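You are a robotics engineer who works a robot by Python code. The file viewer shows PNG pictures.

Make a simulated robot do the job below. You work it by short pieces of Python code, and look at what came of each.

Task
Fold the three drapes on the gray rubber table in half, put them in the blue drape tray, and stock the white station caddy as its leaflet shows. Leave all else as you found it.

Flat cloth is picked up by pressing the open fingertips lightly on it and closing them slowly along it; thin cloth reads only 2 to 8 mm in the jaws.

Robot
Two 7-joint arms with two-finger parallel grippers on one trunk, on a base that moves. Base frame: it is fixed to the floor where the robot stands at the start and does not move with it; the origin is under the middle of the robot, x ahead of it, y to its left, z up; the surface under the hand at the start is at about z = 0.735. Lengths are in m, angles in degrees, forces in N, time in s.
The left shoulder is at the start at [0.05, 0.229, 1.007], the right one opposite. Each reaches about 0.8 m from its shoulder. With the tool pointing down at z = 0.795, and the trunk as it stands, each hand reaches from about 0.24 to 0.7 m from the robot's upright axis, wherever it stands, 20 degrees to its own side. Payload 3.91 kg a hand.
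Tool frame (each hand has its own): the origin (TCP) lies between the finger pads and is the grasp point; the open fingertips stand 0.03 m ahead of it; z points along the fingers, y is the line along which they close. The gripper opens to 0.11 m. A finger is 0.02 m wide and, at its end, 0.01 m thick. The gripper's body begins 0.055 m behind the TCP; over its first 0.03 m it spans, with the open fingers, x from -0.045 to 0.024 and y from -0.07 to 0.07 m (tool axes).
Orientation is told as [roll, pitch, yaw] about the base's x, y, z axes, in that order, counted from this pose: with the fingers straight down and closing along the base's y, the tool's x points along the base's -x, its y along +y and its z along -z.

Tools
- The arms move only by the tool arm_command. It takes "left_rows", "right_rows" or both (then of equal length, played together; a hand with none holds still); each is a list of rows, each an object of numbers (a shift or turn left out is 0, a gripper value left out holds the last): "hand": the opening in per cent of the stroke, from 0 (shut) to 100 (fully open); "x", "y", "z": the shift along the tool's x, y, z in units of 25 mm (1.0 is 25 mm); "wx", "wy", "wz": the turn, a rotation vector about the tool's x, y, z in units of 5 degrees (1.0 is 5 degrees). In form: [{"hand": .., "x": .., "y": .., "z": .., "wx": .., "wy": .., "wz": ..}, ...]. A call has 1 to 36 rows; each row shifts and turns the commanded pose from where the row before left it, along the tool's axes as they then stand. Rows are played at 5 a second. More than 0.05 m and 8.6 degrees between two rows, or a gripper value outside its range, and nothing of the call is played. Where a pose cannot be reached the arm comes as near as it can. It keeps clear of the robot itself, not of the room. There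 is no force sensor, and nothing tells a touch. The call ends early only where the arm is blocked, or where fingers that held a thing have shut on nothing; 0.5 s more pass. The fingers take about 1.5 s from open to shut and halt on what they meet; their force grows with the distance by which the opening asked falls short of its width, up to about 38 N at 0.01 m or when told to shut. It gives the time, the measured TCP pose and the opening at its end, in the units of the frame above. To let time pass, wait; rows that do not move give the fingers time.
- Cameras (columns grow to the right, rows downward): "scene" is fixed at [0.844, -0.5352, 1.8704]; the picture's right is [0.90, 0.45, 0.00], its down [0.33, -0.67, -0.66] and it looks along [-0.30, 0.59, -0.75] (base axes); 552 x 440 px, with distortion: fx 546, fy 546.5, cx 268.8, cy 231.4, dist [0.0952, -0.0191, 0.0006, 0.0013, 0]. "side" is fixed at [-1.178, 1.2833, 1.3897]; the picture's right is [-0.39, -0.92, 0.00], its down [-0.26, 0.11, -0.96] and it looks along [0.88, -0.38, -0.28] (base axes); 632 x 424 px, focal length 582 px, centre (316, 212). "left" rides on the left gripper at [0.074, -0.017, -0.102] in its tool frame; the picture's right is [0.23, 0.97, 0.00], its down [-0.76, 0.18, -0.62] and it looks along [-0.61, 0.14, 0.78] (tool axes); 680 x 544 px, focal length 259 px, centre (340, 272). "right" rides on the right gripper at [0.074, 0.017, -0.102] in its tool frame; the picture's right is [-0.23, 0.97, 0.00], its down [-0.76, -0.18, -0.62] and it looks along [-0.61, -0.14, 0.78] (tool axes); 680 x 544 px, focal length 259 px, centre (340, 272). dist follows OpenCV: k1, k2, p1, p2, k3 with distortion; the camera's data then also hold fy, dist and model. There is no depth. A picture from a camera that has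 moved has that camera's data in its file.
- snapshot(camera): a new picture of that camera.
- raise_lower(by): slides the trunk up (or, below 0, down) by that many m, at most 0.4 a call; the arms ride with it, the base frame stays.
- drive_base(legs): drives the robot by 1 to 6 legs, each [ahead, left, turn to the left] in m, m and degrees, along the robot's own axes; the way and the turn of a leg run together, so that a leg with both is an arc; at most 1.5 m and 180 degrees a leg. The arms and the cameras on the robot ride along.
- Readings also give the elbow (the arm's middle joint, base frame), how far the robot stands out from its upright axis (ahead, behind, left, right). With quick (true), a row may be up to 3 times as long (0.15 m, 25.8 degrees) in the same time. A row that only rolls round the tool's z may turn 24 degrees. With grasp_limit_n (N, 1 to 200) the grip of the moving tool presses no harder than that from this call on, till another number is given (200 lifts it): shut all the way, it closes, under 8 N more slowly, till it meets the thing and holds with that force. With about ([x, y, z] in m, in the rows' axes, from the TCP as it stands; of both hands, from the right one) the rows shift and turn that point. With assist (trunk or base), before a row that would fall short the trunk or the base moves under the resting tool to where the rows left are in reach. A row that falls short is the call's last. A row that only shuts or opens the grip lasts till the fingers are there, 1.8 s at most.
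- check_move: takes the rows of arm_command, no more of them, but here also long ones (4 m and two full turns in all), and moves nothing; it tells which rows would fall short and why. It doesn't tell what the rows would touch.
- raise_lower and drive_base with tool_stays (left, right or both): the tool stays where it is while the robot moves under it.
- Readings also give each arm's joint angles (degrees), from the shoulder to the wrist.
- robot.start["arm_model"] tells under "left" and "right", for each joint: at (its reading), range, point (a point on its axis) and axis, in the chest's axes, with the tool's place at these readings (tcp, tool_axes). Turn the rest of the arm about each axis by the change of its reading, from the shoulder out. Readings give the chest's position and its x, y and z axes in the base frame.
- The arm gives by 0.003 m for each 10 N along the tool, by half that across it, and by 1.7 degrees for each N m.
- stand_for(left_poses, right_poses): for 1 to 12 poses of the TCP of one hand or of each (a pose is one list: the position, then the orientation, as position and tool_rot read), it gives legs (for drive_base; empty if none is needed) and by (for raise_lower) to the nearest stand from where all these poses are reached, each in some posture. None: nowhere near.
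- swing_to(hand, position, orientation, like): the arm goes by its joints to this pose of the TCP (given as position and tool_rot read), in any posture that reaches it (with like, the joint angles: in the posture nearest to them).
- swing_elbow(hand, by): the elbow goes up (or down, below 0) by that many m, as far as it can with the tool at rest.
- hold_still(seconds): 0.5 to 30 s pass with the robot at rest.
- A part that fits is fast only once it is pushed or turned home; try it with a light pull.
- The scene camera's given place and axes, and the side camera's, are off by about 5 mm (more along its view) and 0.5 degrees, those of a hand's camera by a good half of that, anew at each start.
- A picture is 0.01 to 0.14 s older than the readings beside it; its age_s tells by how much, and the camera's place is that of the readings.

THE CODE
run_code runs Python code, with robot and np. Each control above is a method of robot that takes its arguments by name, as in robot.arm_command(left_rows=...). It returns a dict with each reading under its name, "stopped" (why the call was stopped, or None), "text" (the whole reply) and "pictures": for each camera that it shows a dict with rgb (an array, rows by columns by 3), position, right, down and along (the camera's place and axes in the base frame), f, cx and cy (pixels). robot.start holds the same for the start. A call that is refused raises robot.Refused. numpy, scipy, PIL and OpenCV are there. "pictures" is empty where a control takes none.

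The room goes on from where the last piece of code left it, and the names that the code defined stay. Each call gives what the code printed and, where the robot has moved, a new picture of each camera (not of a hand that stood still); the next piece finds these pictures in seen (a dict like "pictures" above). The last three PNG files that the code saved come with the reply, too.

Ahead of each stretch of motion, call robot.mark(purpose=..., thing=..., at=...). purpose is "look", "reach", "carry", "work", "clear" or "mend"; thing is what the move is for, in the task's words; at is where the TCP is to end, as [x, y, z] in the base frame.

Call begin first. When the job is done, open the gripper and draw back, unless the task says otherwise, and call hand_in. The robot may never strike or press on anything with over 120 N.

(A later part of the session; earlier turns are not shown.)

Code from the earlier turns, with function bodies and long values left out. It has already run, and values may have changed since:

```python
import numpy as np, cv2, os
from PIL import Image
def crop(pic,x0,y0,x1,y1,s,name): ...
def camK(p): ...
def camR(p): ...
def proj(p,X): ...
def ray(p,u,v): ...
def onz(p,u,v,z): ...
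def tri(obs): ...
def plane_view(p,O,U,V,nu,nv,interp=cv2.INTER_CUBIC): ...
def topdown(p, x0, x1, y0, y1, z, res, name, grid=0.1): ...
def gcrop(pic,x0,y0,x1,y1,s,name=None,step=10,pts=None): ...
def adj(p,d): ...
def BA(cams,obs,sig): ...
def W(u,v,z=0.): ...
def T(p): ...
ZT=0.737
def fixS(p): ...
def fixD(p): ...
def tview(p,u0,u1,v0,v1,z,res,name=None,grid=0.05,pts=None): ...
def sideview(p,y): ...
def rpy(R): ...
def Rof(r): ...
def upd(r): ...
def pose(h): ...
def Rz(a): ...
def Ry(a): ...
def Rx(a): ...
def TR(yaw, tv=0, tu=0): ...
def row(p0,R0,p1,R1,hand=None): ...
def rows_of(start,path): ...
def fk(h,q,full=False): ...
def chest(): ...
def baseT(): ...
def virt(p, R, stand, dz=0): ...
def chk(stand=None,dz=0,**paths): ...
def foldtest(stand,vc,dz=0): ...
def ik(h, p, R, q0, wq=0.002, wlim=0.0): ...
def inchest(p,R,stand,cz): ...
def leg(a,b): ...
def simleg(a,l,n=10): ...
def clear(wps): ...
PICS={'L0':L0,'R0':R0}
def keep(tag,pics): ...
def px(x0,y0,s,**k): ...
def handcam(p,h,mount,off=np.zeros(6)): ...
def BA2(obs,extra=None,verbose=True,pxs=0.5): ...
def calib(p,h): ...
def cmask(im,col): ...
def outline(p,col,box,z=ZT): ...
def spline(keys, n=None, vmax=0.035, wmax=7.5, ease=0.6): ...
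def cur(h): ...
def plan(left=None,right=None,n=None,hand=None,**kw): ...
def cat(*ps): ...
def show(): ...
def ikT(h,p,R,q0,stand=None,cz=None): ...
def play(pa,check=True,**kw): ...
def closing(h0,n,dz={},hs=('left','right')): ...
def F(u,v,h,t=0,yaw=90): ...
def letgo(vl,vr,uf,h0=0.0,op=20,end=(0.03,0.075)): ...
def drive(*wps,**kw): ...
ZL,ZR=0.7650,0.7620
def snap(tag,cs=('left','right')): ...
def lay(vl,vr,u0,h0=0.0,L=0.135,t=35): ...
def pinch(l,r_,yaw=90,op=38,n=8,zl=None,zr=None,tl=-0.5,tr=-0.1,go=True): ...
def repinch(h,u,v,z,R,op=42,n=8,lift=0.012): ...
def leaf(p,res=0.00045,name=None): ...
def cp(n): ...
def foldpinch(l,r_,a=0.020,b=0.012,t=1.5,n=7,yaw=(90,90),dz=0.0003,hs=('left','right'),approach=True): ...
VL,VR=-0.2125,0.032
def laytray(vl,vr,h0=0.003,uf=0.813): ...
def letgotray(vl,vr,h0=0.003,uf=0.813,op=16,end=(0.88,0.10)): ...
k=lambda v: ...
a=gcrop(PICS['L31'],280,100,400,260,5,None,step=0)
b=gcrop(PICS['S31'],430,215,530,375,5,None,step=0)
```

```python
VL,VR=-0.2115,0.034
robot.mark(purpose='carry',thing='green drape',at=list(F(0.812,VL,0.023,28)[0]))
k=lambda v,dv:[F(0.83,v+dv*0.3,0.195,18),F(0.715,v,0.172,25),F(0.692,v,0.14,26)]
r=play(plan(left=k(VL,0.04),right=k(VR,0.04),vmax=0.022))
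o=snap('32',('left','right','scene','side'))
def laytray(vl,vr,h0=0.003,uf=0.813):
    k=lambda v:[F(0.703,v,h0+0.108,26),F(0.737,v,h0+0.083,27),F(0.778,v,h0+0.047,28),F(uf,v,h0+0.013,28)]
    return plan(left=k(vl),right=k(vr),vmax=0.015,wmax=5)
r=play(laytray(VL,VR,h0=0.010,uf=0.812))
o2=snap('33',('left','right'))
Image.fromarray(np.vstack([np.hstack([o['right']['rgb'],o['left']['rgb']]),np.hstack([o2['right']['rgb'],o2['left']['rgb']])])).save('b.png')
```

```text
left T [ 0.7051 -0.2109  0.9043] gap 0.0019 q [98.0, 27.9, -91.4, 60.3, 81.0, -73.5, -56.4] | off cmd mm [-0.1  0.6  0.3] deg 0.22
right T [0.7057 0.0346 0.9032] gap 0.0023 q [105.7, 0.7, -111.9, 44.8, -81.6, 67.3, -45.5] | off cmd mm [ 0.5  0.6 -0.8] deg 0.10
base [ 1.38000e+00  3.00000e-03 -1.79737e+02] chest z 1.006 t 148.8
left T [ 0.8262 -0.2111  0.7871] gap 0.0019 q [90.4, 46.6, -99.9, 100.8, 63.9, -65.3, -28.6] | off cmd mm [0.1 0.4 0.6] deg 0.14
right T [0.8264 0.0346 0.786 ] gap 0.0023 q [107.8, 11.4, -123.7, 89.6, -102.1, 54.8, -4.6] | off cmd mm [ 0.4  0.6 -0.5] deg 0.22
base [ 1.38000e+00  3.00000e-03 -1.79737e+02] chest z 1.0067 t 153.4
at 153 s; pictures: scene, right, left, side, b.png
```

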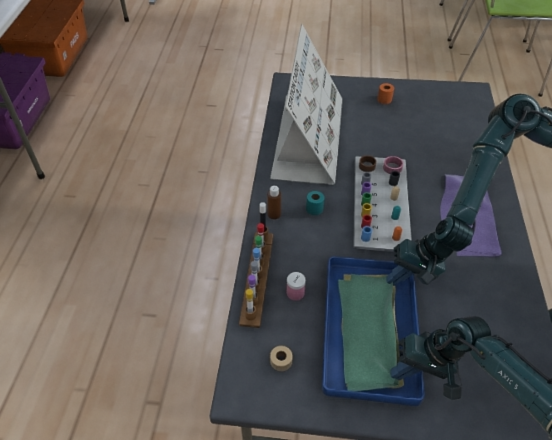

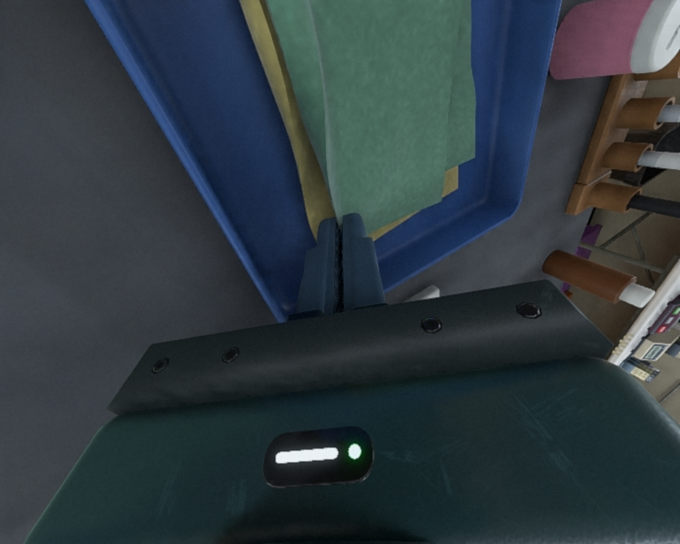

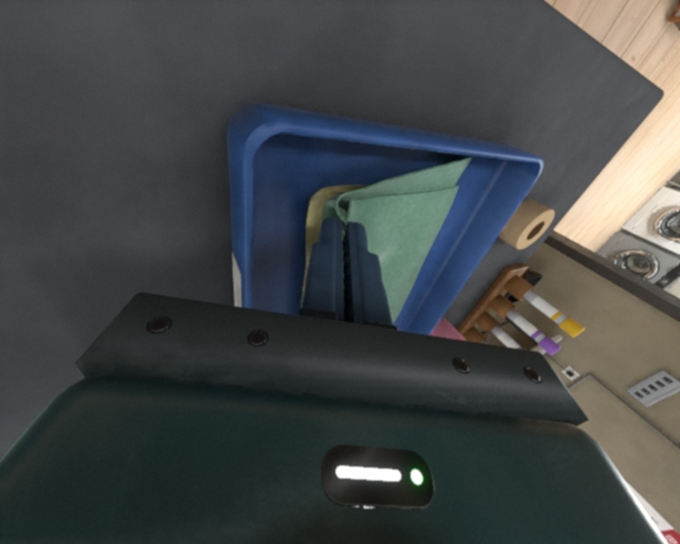

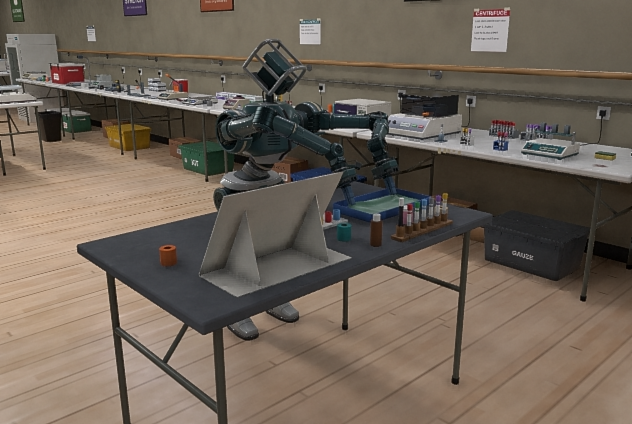

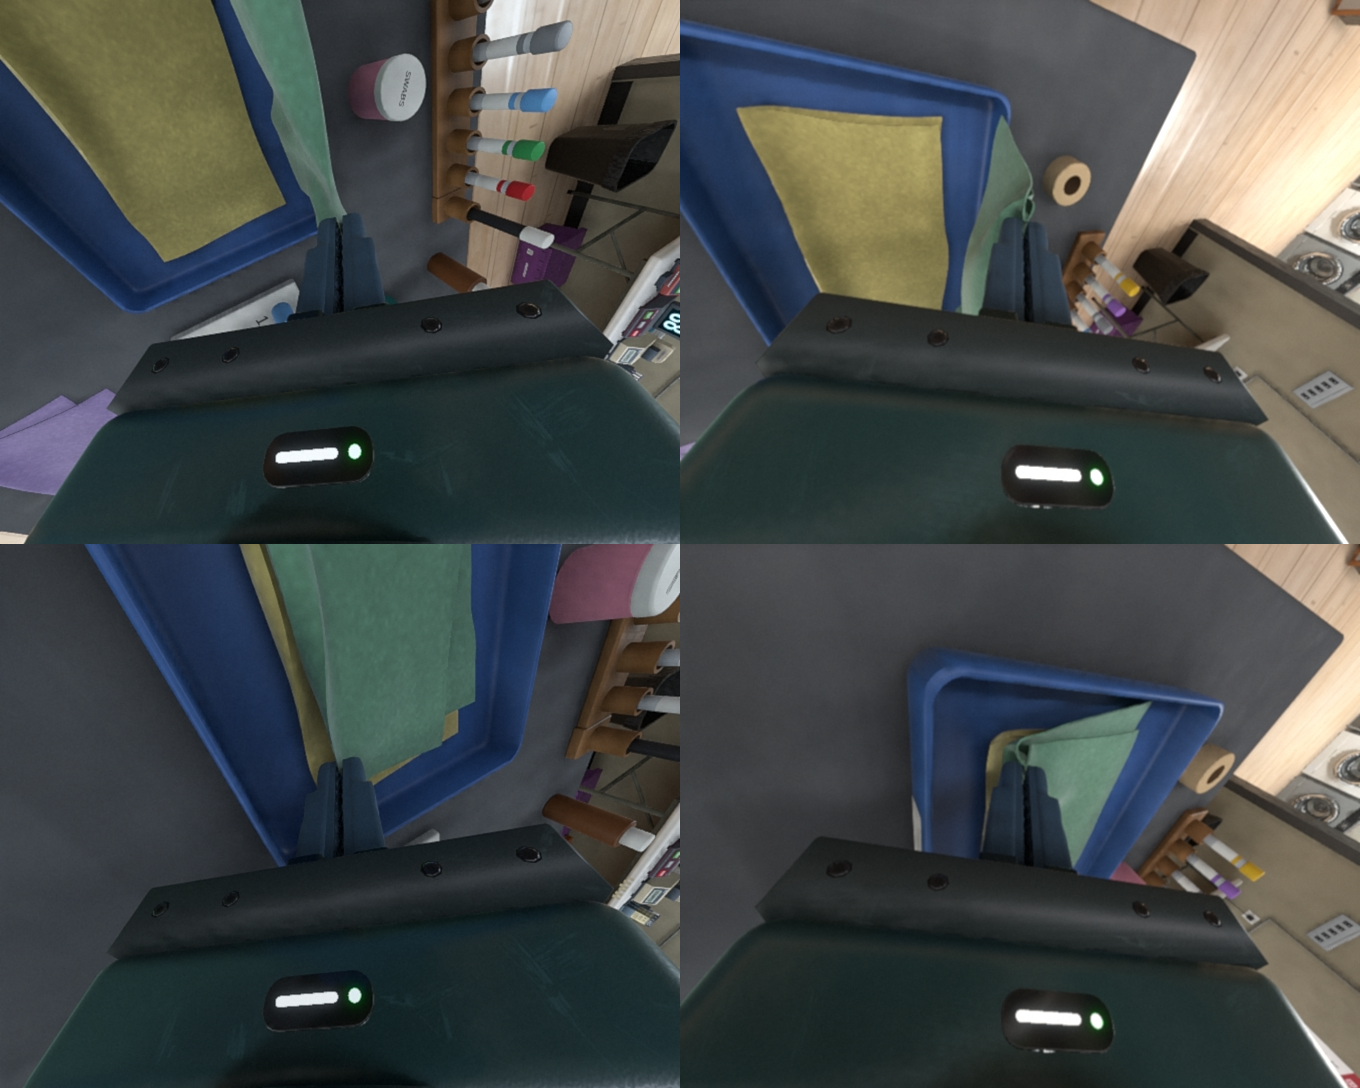

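```python
keep('34',seen)
z=0.746
a=tview(cp('L34'),0.65,0.87,-0.28,-0.13,z,0.0004,grid=0.025); b=tview(cp('R34'),0.65,0.87,-0.05,0.10,z-0.002,0.0004,grid=0.025)
c=tview(fixS(PICS['S34']),0.65,0.87,-0.28,0.10,z,0.0004*0.38/0.3,grid=0.025)
ab=np.vstack([b,a]); n=min(len(ab),len(c))
Image.fromarray(np.hstack([ab[:n],c[:n]])).save('a.png')
```

```text
at 153 s; pictures: a.png
```

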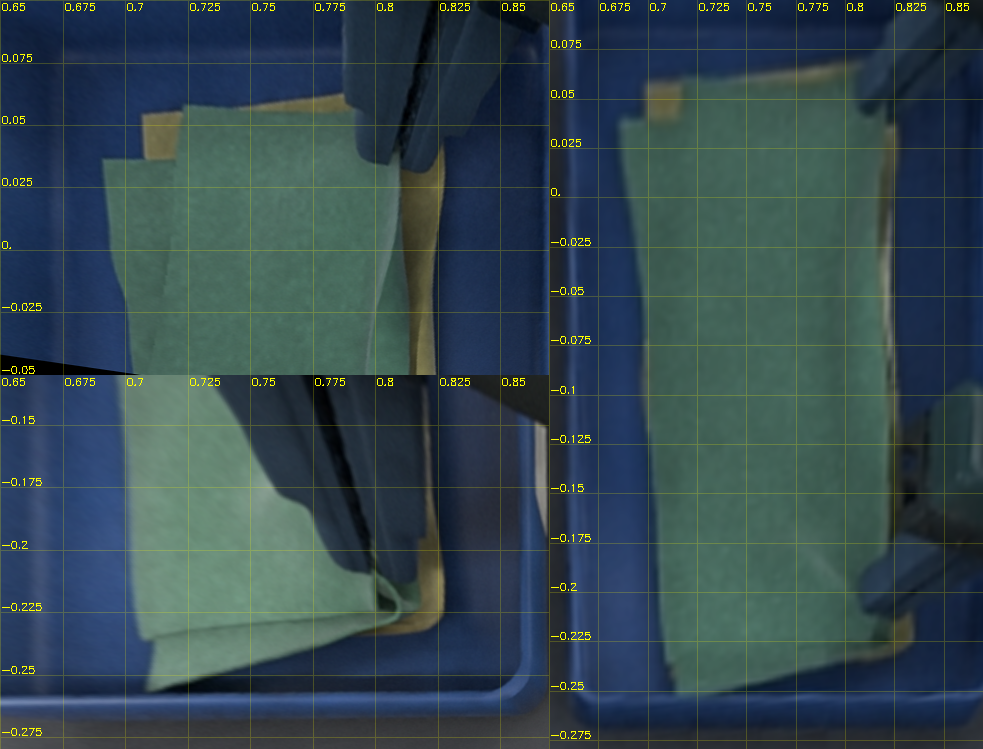

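```python
robot.mark(purpose='mend',thing='green drape',at=list(F(0.975,VL,0.013,-22)[0]))
k=lambda v:[F(0.785,v,0.065,26),F(0.775,v,0.13,22),F(0.83,v,0.18,14),F(0.97,v,0.18,0),F(1.085,v,0.16,-10),F(1.11,v,0.135,-13)]
r=play(plan(left=k(VL),right=k(VR),vmax=0.024))
o=snap('35',('left','right','scene'))
k=lambda v:[F(1.098,v,0.11,-14),F(1.06,v,0.084,-17),F(1.015,v,0.047,-20),F(0.975,v,0.013,-22)]
r=play(plan(left=k(VL),right=k(VR),vmax=0.015,wmax=5))
```

```text
left T [ 1.1035 -0.2106  0.9017] gap 0.0019 q [106.6, 61.0, -90.2, 132.4, 118.2, -99.0, -16.7] | off cmd mm [0.2 0.9 0.5] deg 0.00
right T [1.1033 0.0349 0.9009] gap 0.0023 q [121.1, 21.5, -104.1, 119.3, -51.8, 75.5, -2.2] | off cmd mm [ 0.   0.9 -0.3] deg 0.28
base [ 1.38000e+00  3.00000e-03 -1.79737e+02] chest z 1.0065 t 159.3
left T [ 0.964  -0.2104  0.7787] gap 0.0019 q [90.2, 43.9, -99.4, 95.1, 106.0, -94.7, -39.7] | off cmd mm [0.2 1.1 0.9] deg 0.33
right T [0.9636 0.035  0.7781] gap 0.0023 q [99.8, 13.6, -113.5, 83.1, -57.0, 80.7, -29.5] | off cmd mm [-0.2  1.   0.3] deg 0.24
base [ 1.38000e+00  3.00000e-03 -1.79737e+02] chest z 1.006 t 163.6
at 164 s; pictures: scene, right, left, side
```

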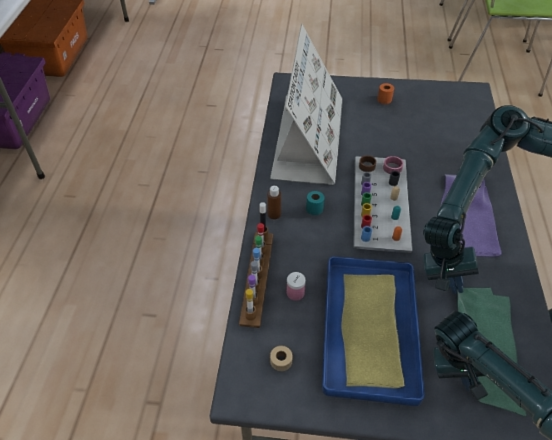

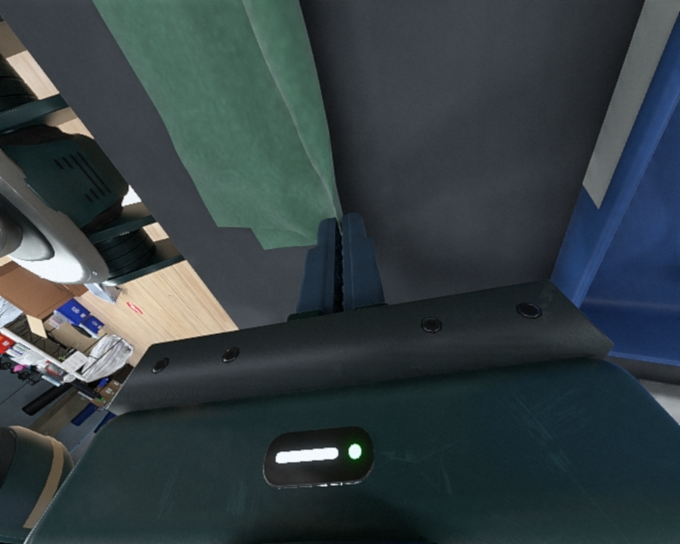

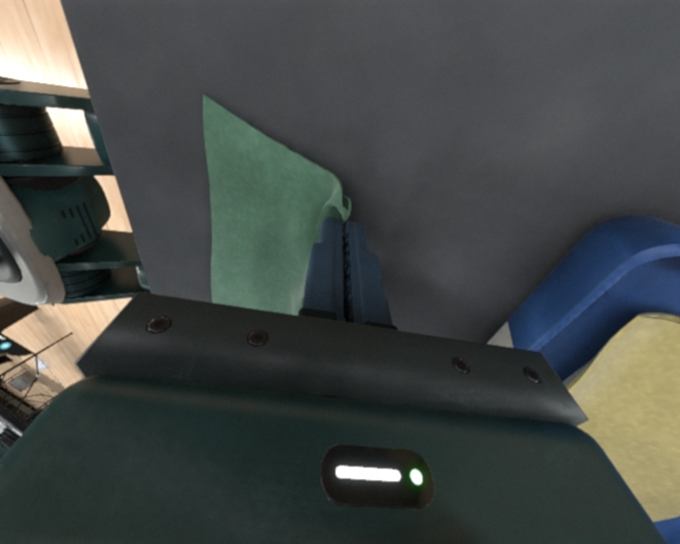

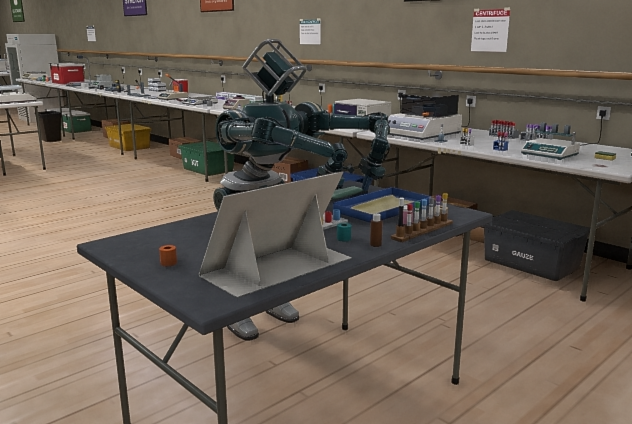

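```python
keep('36',seen)
robot.mark(purpose='mend',thing='green drape',at=list(F(0.965,VR,0.04,0)[0]))
r=play(cat({'right':[(*cur('right'),20)]},plan(right=[F(0.958,VR,0.024,-15),F(0.955,VR,0.042,-5),F(0.965,VR,0.05,0)],vmax=0.02,wmax=5.5)))
o=snap('37',('right','scene'))
a=tview(cp('R37'),0.92,1.14,-0.06,0.10,0.736,0.0003,grid=0.025)
b=tview(fixS(o['scene']),0.92,1.14,-0.28,0.10,ZT,0.0003*0.38/0.16,grid=0.025)
n=min(len(a),len(b)); Image.fromarray(np.hstack([a[:n],b[:n]])).save('a.png')
```

```text
left T [ 0.9639 -0.2106  0.7788] gap 0.0019 q [90.2, 43.9, -99.3, 95.2, 106.0, -94.7, -39.6] | off cmd mm [0.2 0.9 1. ] deg 0.32
right T [0.9655 0.0347 0.8167] gap 0.0220 q [112.5, 17.0, -115.9, 102.3, -71.5, 67.9, -13.1] | off cmd mm [ 0.5  0.7 -0.3] deg 0.22
base [ 1.38000e+00  3.00000e-03 -1.79737e+02] chest z 1.0056 t 165.6
at 166 s; pictures: scene, right, side, a.png
```

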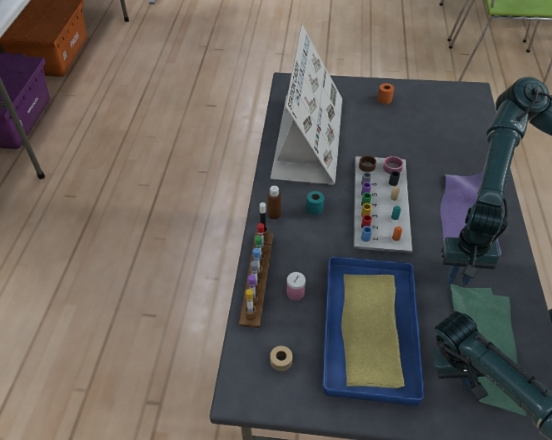

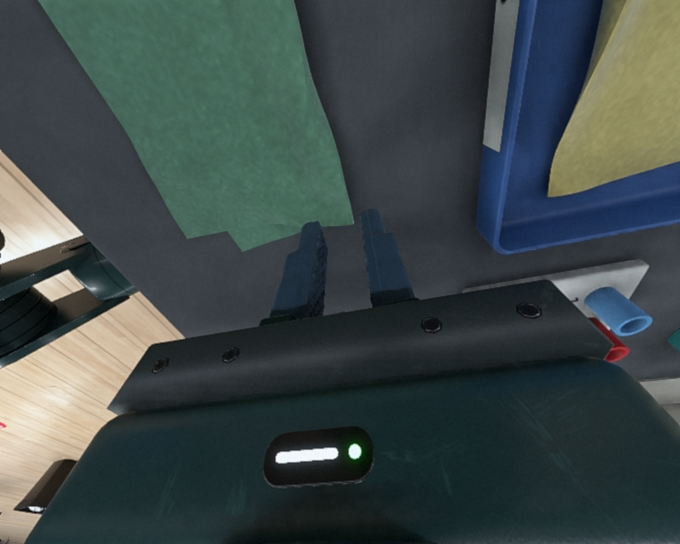

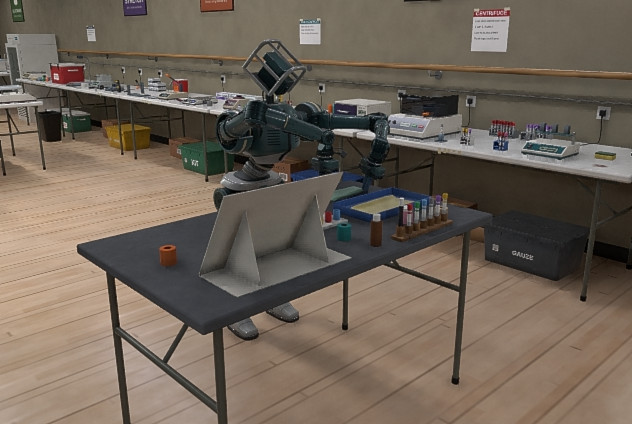

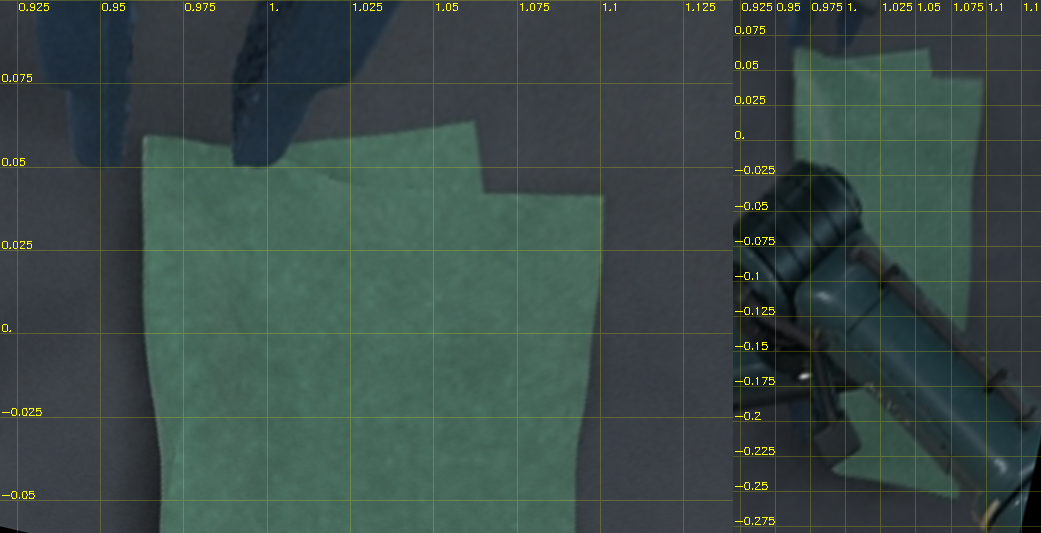

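```python
def slidepinch(h,v,near0,far0,cend,t=0,yaw=90,n=10,dz=0.0003,pre=True):
    # inner faces start at near0/far0 (table u), the jaws end centred on cend
    g=near0-far0; op=g/0.11*100; z=(ZL if h=='left' else ZR)+dz; R=TR(yaw,t); sh=0.03*np.sin(np.radians(t)); c0=(near0+far0)/2
    c=lambda s,zz: W(c0+(cend-c0)*s+sh,v,zz)
    ks=[(c(0,0.80),R),(c(0,0.785),R)] if cur(h)[0][2]>0.825 else [(c(0,0.79),R)]
    b=[(c(0,zz),R,None) for zz in(0.782,0.775,z+0.003,z,z)]+[(c(s,z),R,op*(1-s)) for s in list(np.linspace(0,1,n+1)[1:])+[1]]
    return ks,op,b
robot.mark(purpose='mend',thing='green drape',at=list(W(0.963,0.024,ZR)))
ks,op,b=slidepinch('right',0.024,1.001,0.940,0.962,t=-0.5)
r=play(cat(plan(right=ks,hand=op,n=4),{'right':b}))
o=snap('38',('right','scene'))
a=tview(cp('R38'),0.92,1.14,-0.06,0.10,0.736,0.0003,grid=0.025)
b=tview(fixS(o['scene']),0.92,1.14,-0.28,0.10,ZT,0.0003*0.38/0.16,grid=0.025)
n=min(len(a),len(b)); Image.fromarray(np.hstack([a[:n],b[:n]])).save('a.png')
```

```text
left T [ 0.9643 -0.2106  0.7792] gap 0.0019 q [90.1, 43.7, -99.3, 94.7, 106.3, -95.0, -39.9] | off cmd mm [0.6 0.9 1.4] deg 0.10
right T [0.9635 0.0232 0.7679] gap 0.0068 q [106.4, 13.7, -118.2, 98.9, -75.4, 64.3, -12.2] | off cmd mm [ 1.8 -0.8  5.6] deg 0.51
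base [ 1.38200e+00  3.00000e-03 -1.79737e+02] chest z 1.0056 t 170.0
at 170 s; pictures: scene, right, side, a.png
```

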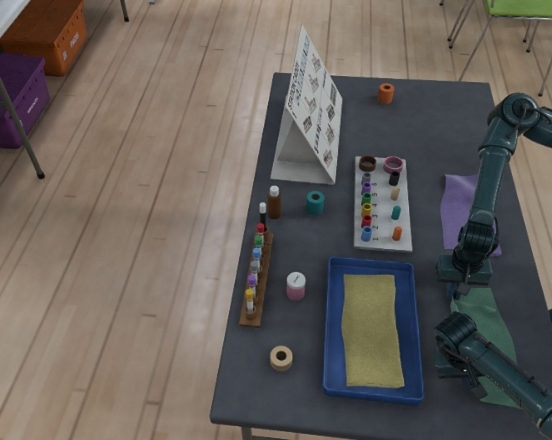

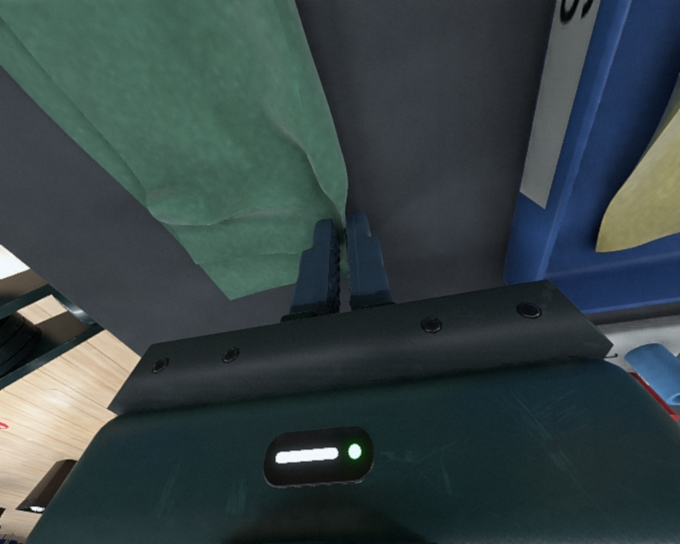

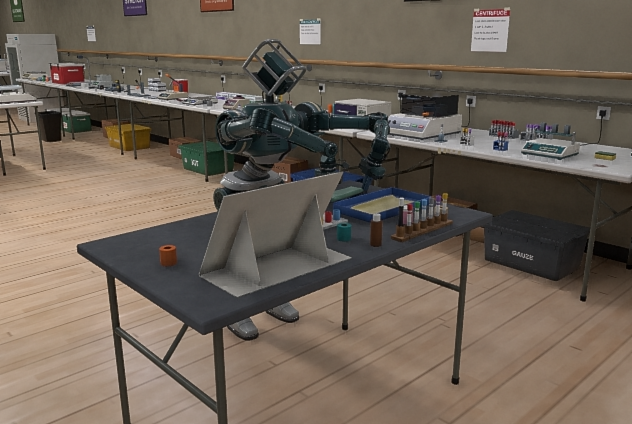

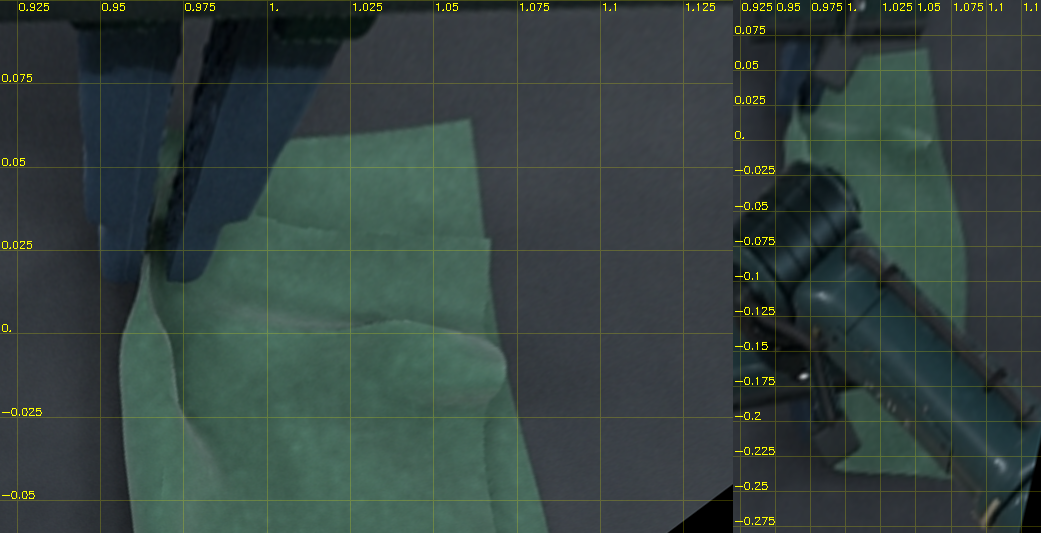

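```python
robot.mark(purpose='carry',thing='green drape',at=list(F(0.812,VL,0.023,28)[0]))
VR2=0.0235
r=play(plan(left=[F(0.98,VL,0.04,-15),F(0.99,VL,0.11,-3),F(0.95,VL,0.18,10)],right=[F(0.968,VR2,0.04,0),F(0.985,VR2,0.11,3),F(0.95,VR2,0.18,10)],vmax=0.02))
o=snap('39',('left','right','scene','side'))
a=gcrop(PICS['L39'],280,100,400,260,5,None,step=0); b=gcrop(PICS['S39'],425,225,525,385,5,None,step=0); c=gcrop(PICS['R39'],240,0,440,270,800/270,None,step=0)
Image.fromarray(np.hstack([a,b,c[:800]])).save('a.png')
gcrop(PICS['D39'],300,135,390,205,10,'b.png',step=0)
```

```text
left T [ 0.9553 -0.2108  0.9469] gap 0.0019 q [109.8, 53.1, -89.3, 114.0, 98.8, -95.3, -28.9] | off cmd mm [0.1 0.7 0.4] deg 0.14
right T [0.9544 0.0249 0.946 ] gap 0.0027 q [125.6, 17.8, -107.7, 100.9, -67.2, 77.0, -13.1] | off cmd mm [-0.8  1.4 -0.5] deg 0.10
base [ 1.38000e+00  3.00000e-03 -1.79737e+02] chest z 1.0069 t 173.4
at 175 s; pictures: scene, right, left, side, a.png, b.png
```

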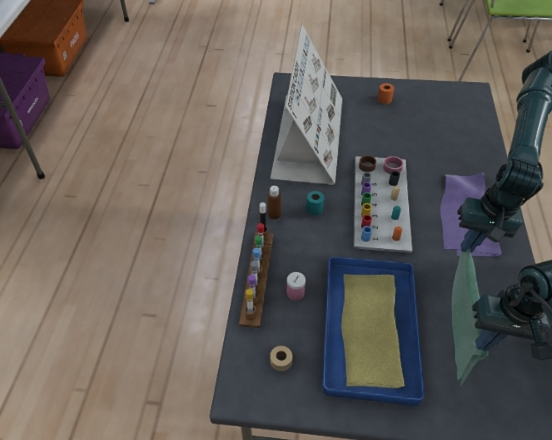

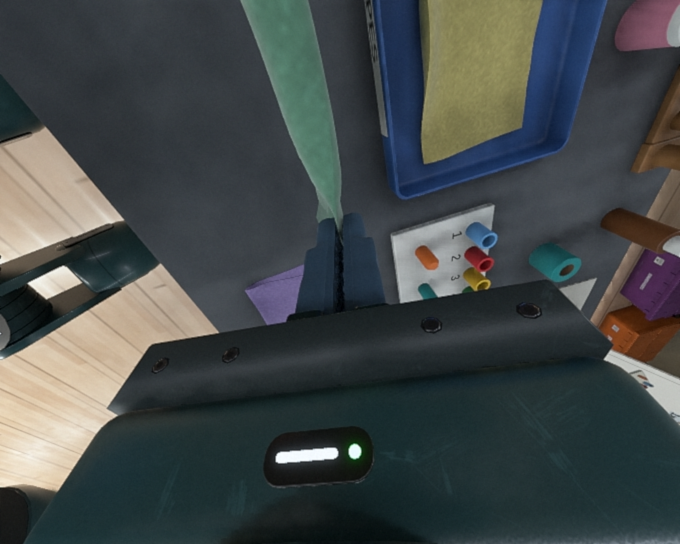

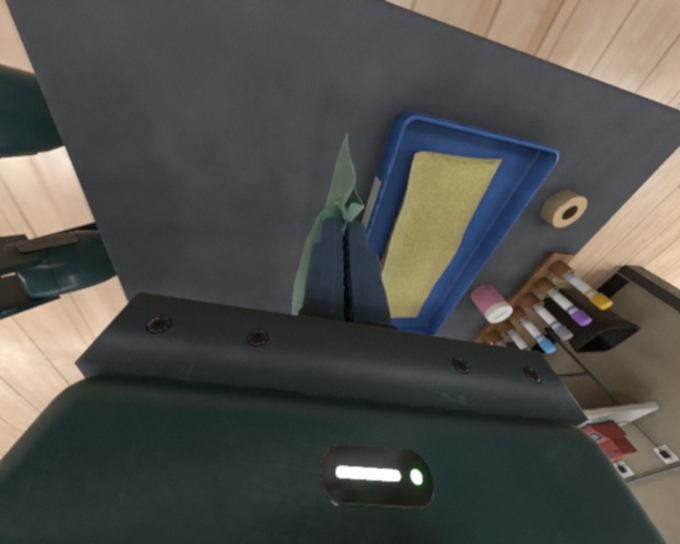

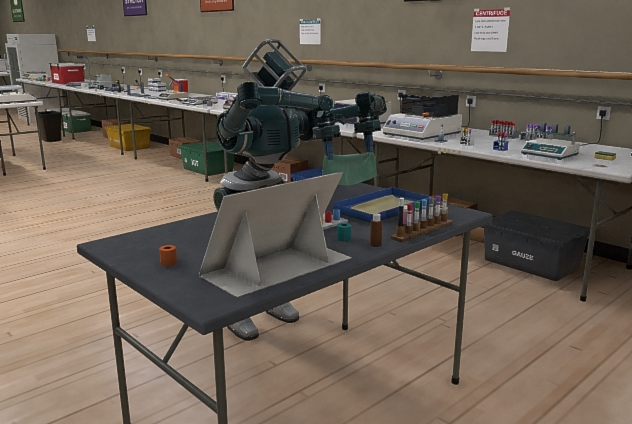

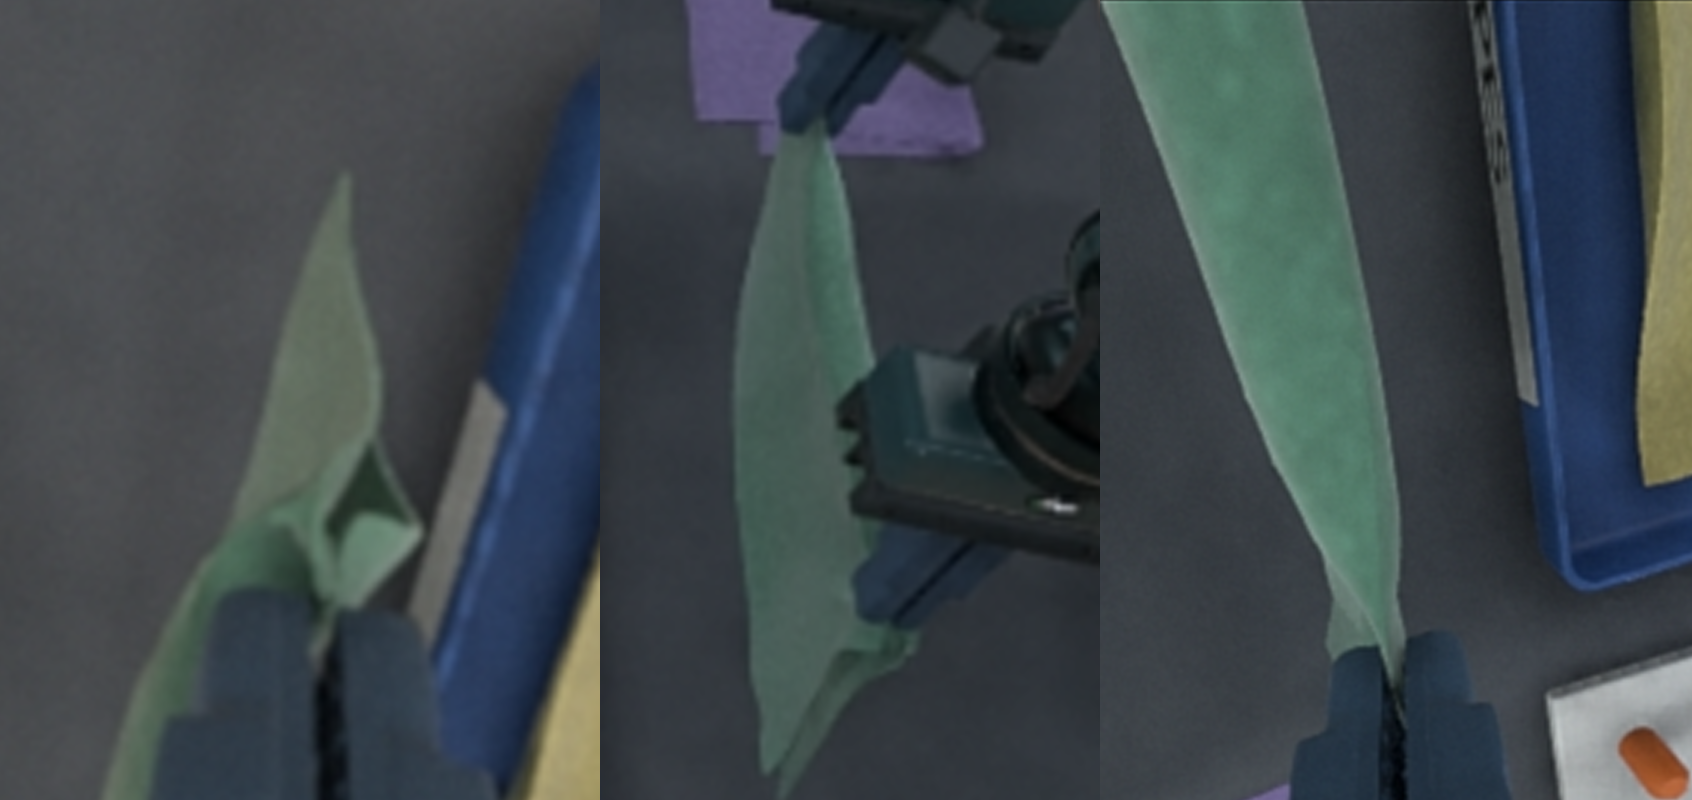

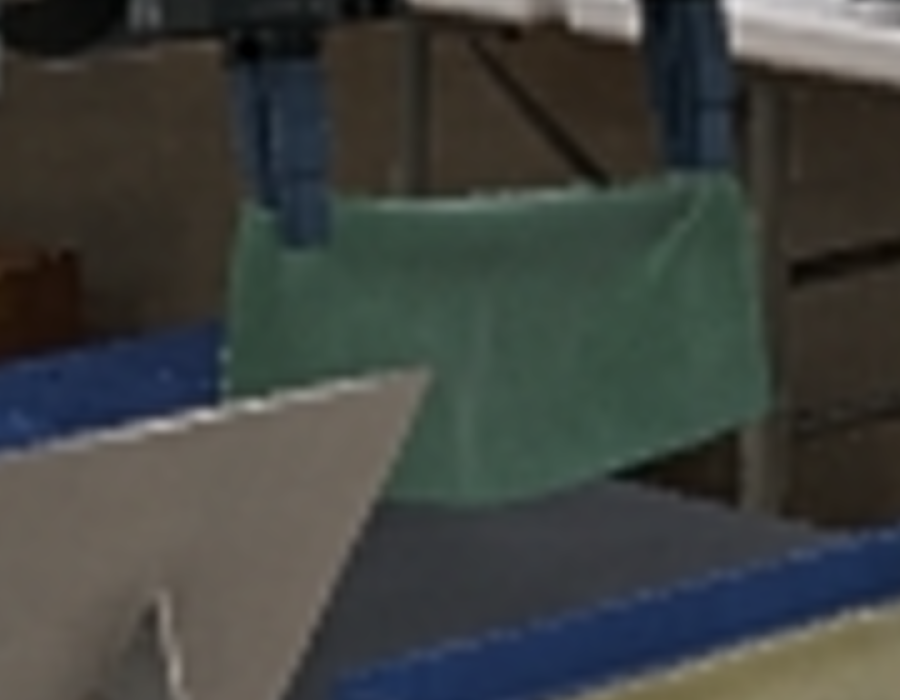

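```python
VL,VR=-0.2085,0.0275
robot.mark(purpose='carry',thing='green drape',at=list(F(0.812,VL,0.023,28)[0]))
k=lambda v:[F(0.83,v,0.19,18),F(0.715,v,0.172,25),F(0.692,v,0.14,26)]
r=play(plan(left=k(VL),right=k(VR),vmax=0.022))
r=play(laytray(VL,VR,h0=0.010,uf=0.810))
o=snap('40',('left','right','scene'))
def trayview(t,z=0.746):
    a=tview(cp('L'+t),0.65,0.87,-0.28,-0.13,z,0.0004,grid=0.025); b=tview(cp('R'+t),0.65,0.87,-0.05,0.10,z-0.002,0.0004,grid=0.025)
    c=tview(fixS(PICS['S'+t]),0.65,0.87,-0.28,0.10,z,0.0004*0.38/0.3,grid=0.025)
    ab=np.vstack([b,a]); n=min(len(ab),len(c))
    Image.fromarray(np.hstack([ab[:n],c[:n]])).save('a.png')
trayview('40')
```

```text
left T [ 0.705  -0.2073  0.9047] gap 0.0019 q [98.5, 27.5, -92.3, 60.4, 81.4, -73.1, -55.8] | off cmd mm [-0.2  1.2  0.7] deg 0.22
right T [0.7044 0.0285 0.904 ] gap 0.0027 q [105.6, -0.9, -112.6, 42.5, -80.2, 67.4, -46.4] | off cmd mm [-0.7  1.   0. ] deg 0.22
base [ 1.38000e+00  3.00000e-03 -1.79737e+02] chest z 1.0056 t 178.7
left T [ 0.8243 -0.2072  0.7869] gap 0.0019 q [90.1, 46.0, -99.4, 100.4, 63.7, -65.6, -28.3] | off cmd mm [0.2 1.3 0.4] deg 0.14
right T [0.8232 0.0285 0.7867] gap 0.0027 q [108.6, 9.7, -124.8, 87.8, -99.5, 53.6, -5.7] | off cmd mm [-0.9  1.   0.2] deg 0.41
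base [ 1.38000e+00  3.00000e-03 -1.79737e+02] chest z 1.0065 t 183.2
at 183 s; pictures: scene, right, left, side, a.png
```

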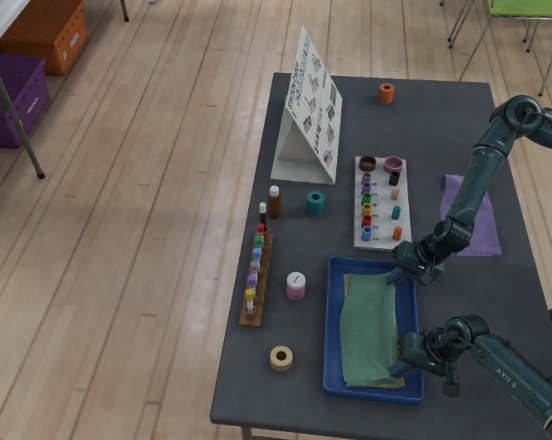

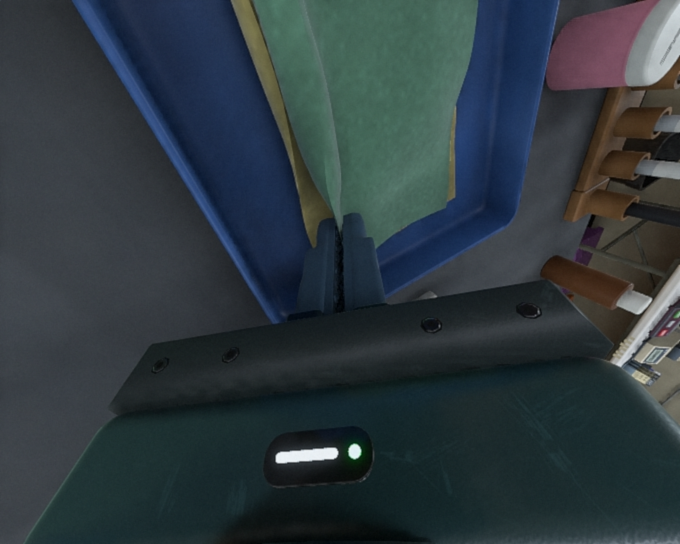

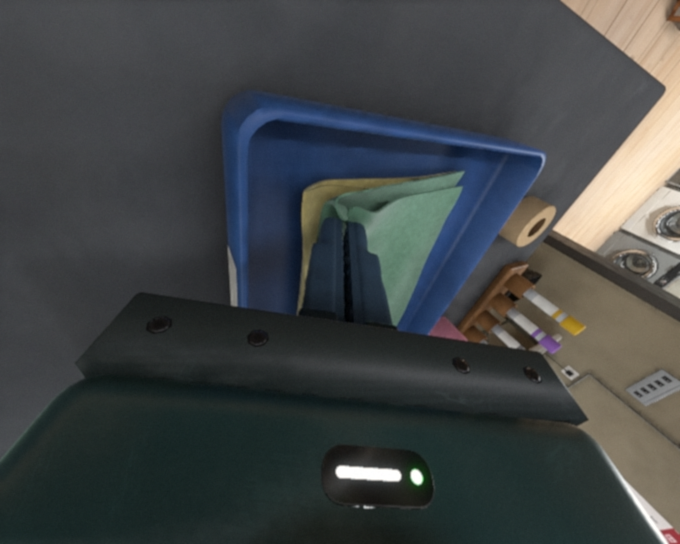

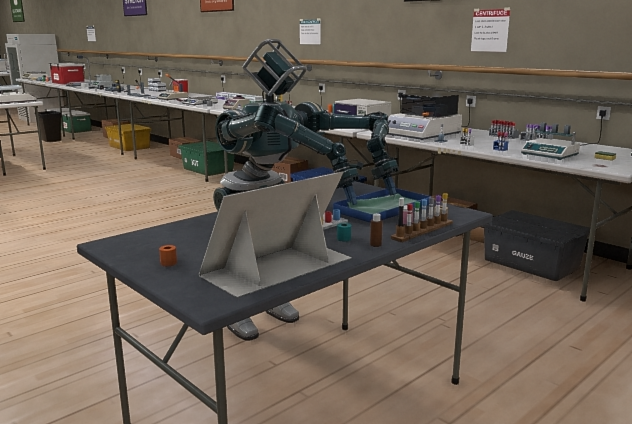

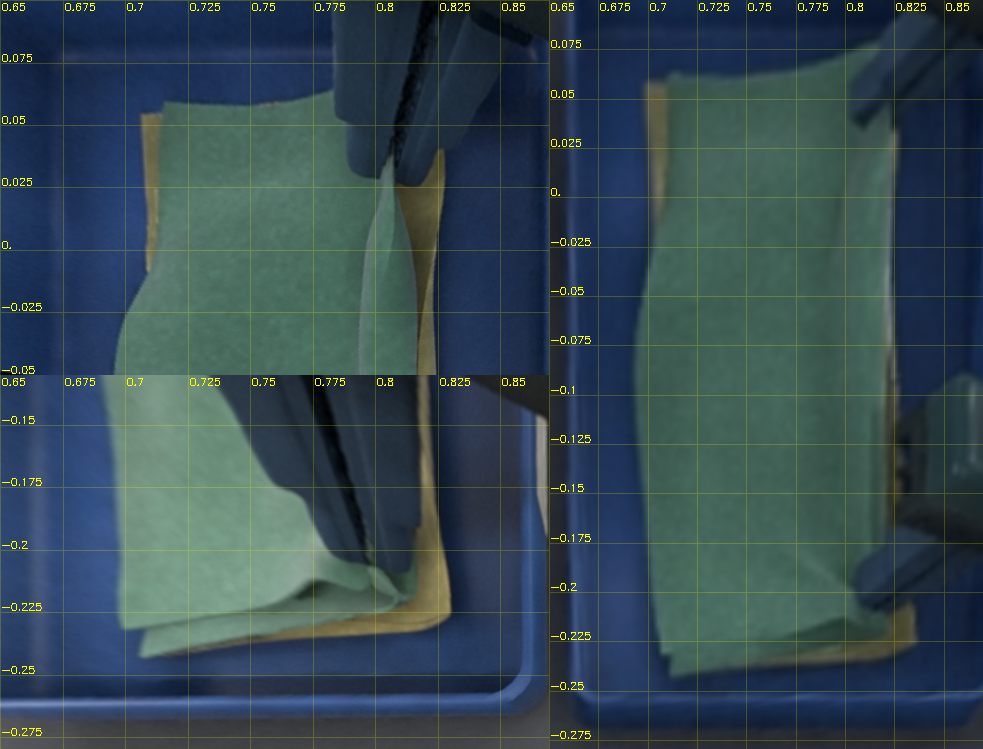

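```python
robot.mark(purpose='clear',thing='green drape',at=list(F(0.93,VL,0.10,3)[0]))
r=play(letgotray(VL,VR,h0=0.010,uf=0.810,end=(0.92,0.10)))
o=snap('41',('left','right','scene'))
trayview('41')
```

```text
left T [ 0.9215 -0.208   0.8682] gap 0.0179 q [101.4, 48.5, -95.2, 104.9, 95.7, -89.5, -34.1] | off cmd mm [-0.1  0.5  1.2] deg 0.22
right T [0.9214 0.0283 0.8672] gap 0.0179 q [115.6, 15.0, -113.3, 92.7, -68.1, 73.3, -20.1] | off cmd mm [-0.2  0.8  0.2] deg 0.22
base [ 1.38000e+00  3.00000e-03 -1.79737e+02] chest z 1.0067 t 186.3
at 186 s; pictures: scene, right, left, side, a.png
```

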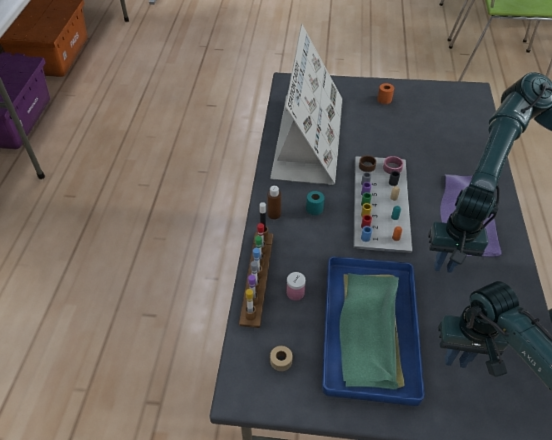

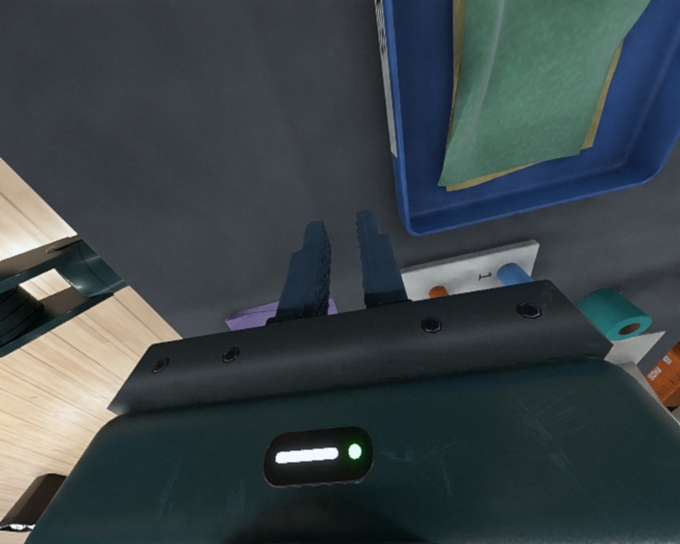

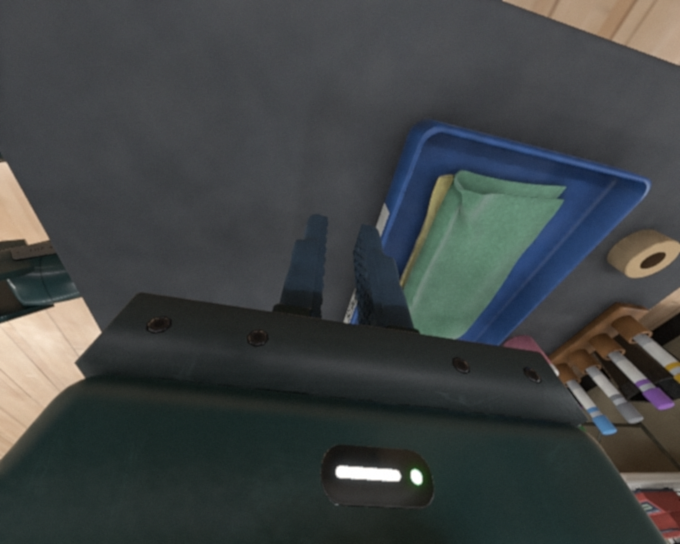

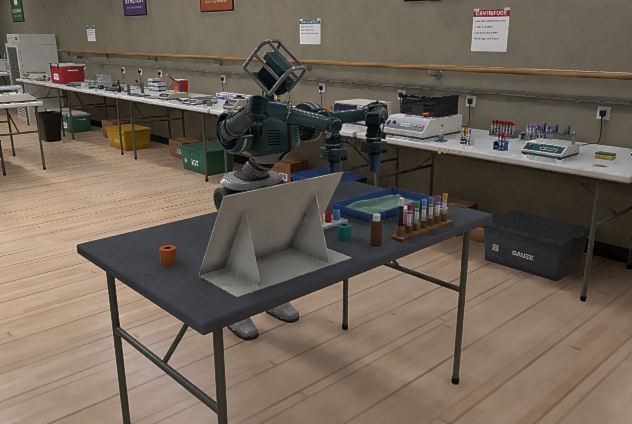

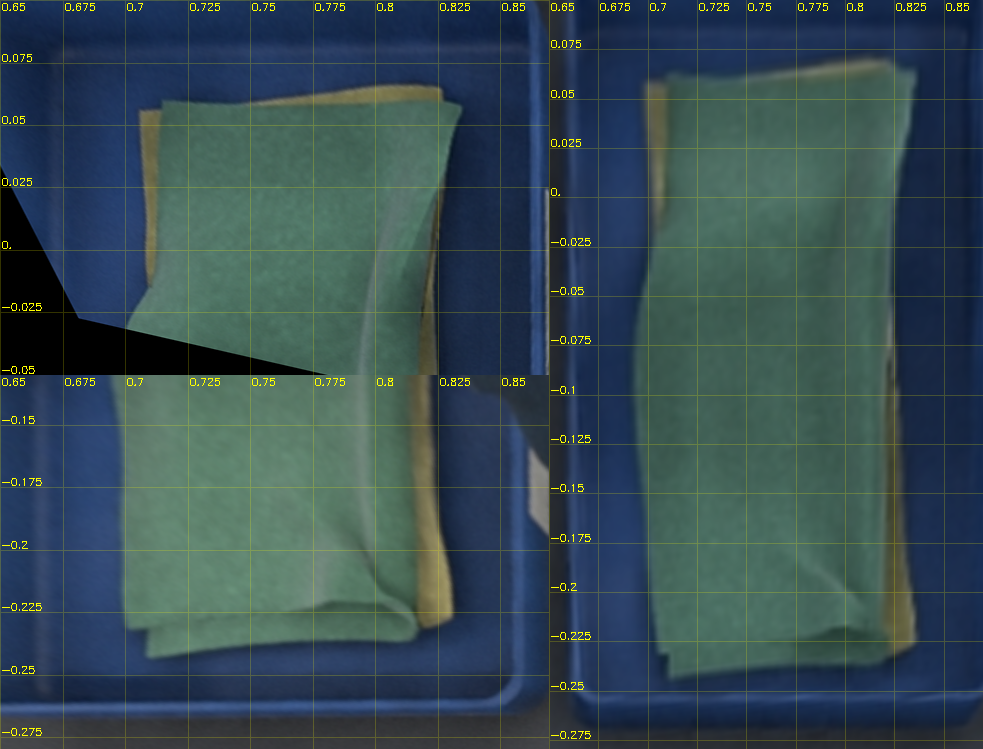

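```python
robot.mark(purpose='reach',thing='purple drape',at=list(W(1.09,0.19,ZL)))
r=drive((1.465,0.335,180))
o=snap('42',('left','right','scene'))
a=tview(cp('L42'),0.93,1.15,0.13,0.28,0.738,0.0003,grid=0.025); b=tview(cp('R42'),0.93,1.15,0.35,0.50,0.736,0.0003,grid=0.025)
c=tview(cp('L15'),0.93,1.15,0.13,0.28,0.738,0.0003,grid=0.025); d=tview(cp('R15'),0.93,1.15,0.35,0.50,0.736,0.0003,grid=0.025)
Image.fromarray(np.hstack([np.vstack([b,a]),np.vstack([d,c])])).save('a.png')
a=gcrop(PICS['L20'],340,0,560,150,4,None,step=0); b=gcrop(PICS['L23'],340,0,680,180,880/340,None,step=0)
Image.fromarray(np.vstack([a,b[:,:880]])).save('b.png')
```

```text
left T [1.0042 0.1297 0.8681] gap 0.0179 q [101.4, 48.4, -95.2, 104.8, 95.7, -89.5, -34.2]
right T [1.0057 0.3657 0.8668] gap 0.0179 q [115.5, 15.0, -113.3, 92.6, -68.1, 73.3, -20.2]
base [   1.465    0.337 -180.163] chest z 1.0064 t 189.8
at 190 s; pictures: scene, right, left, side, a.png, b.png
```

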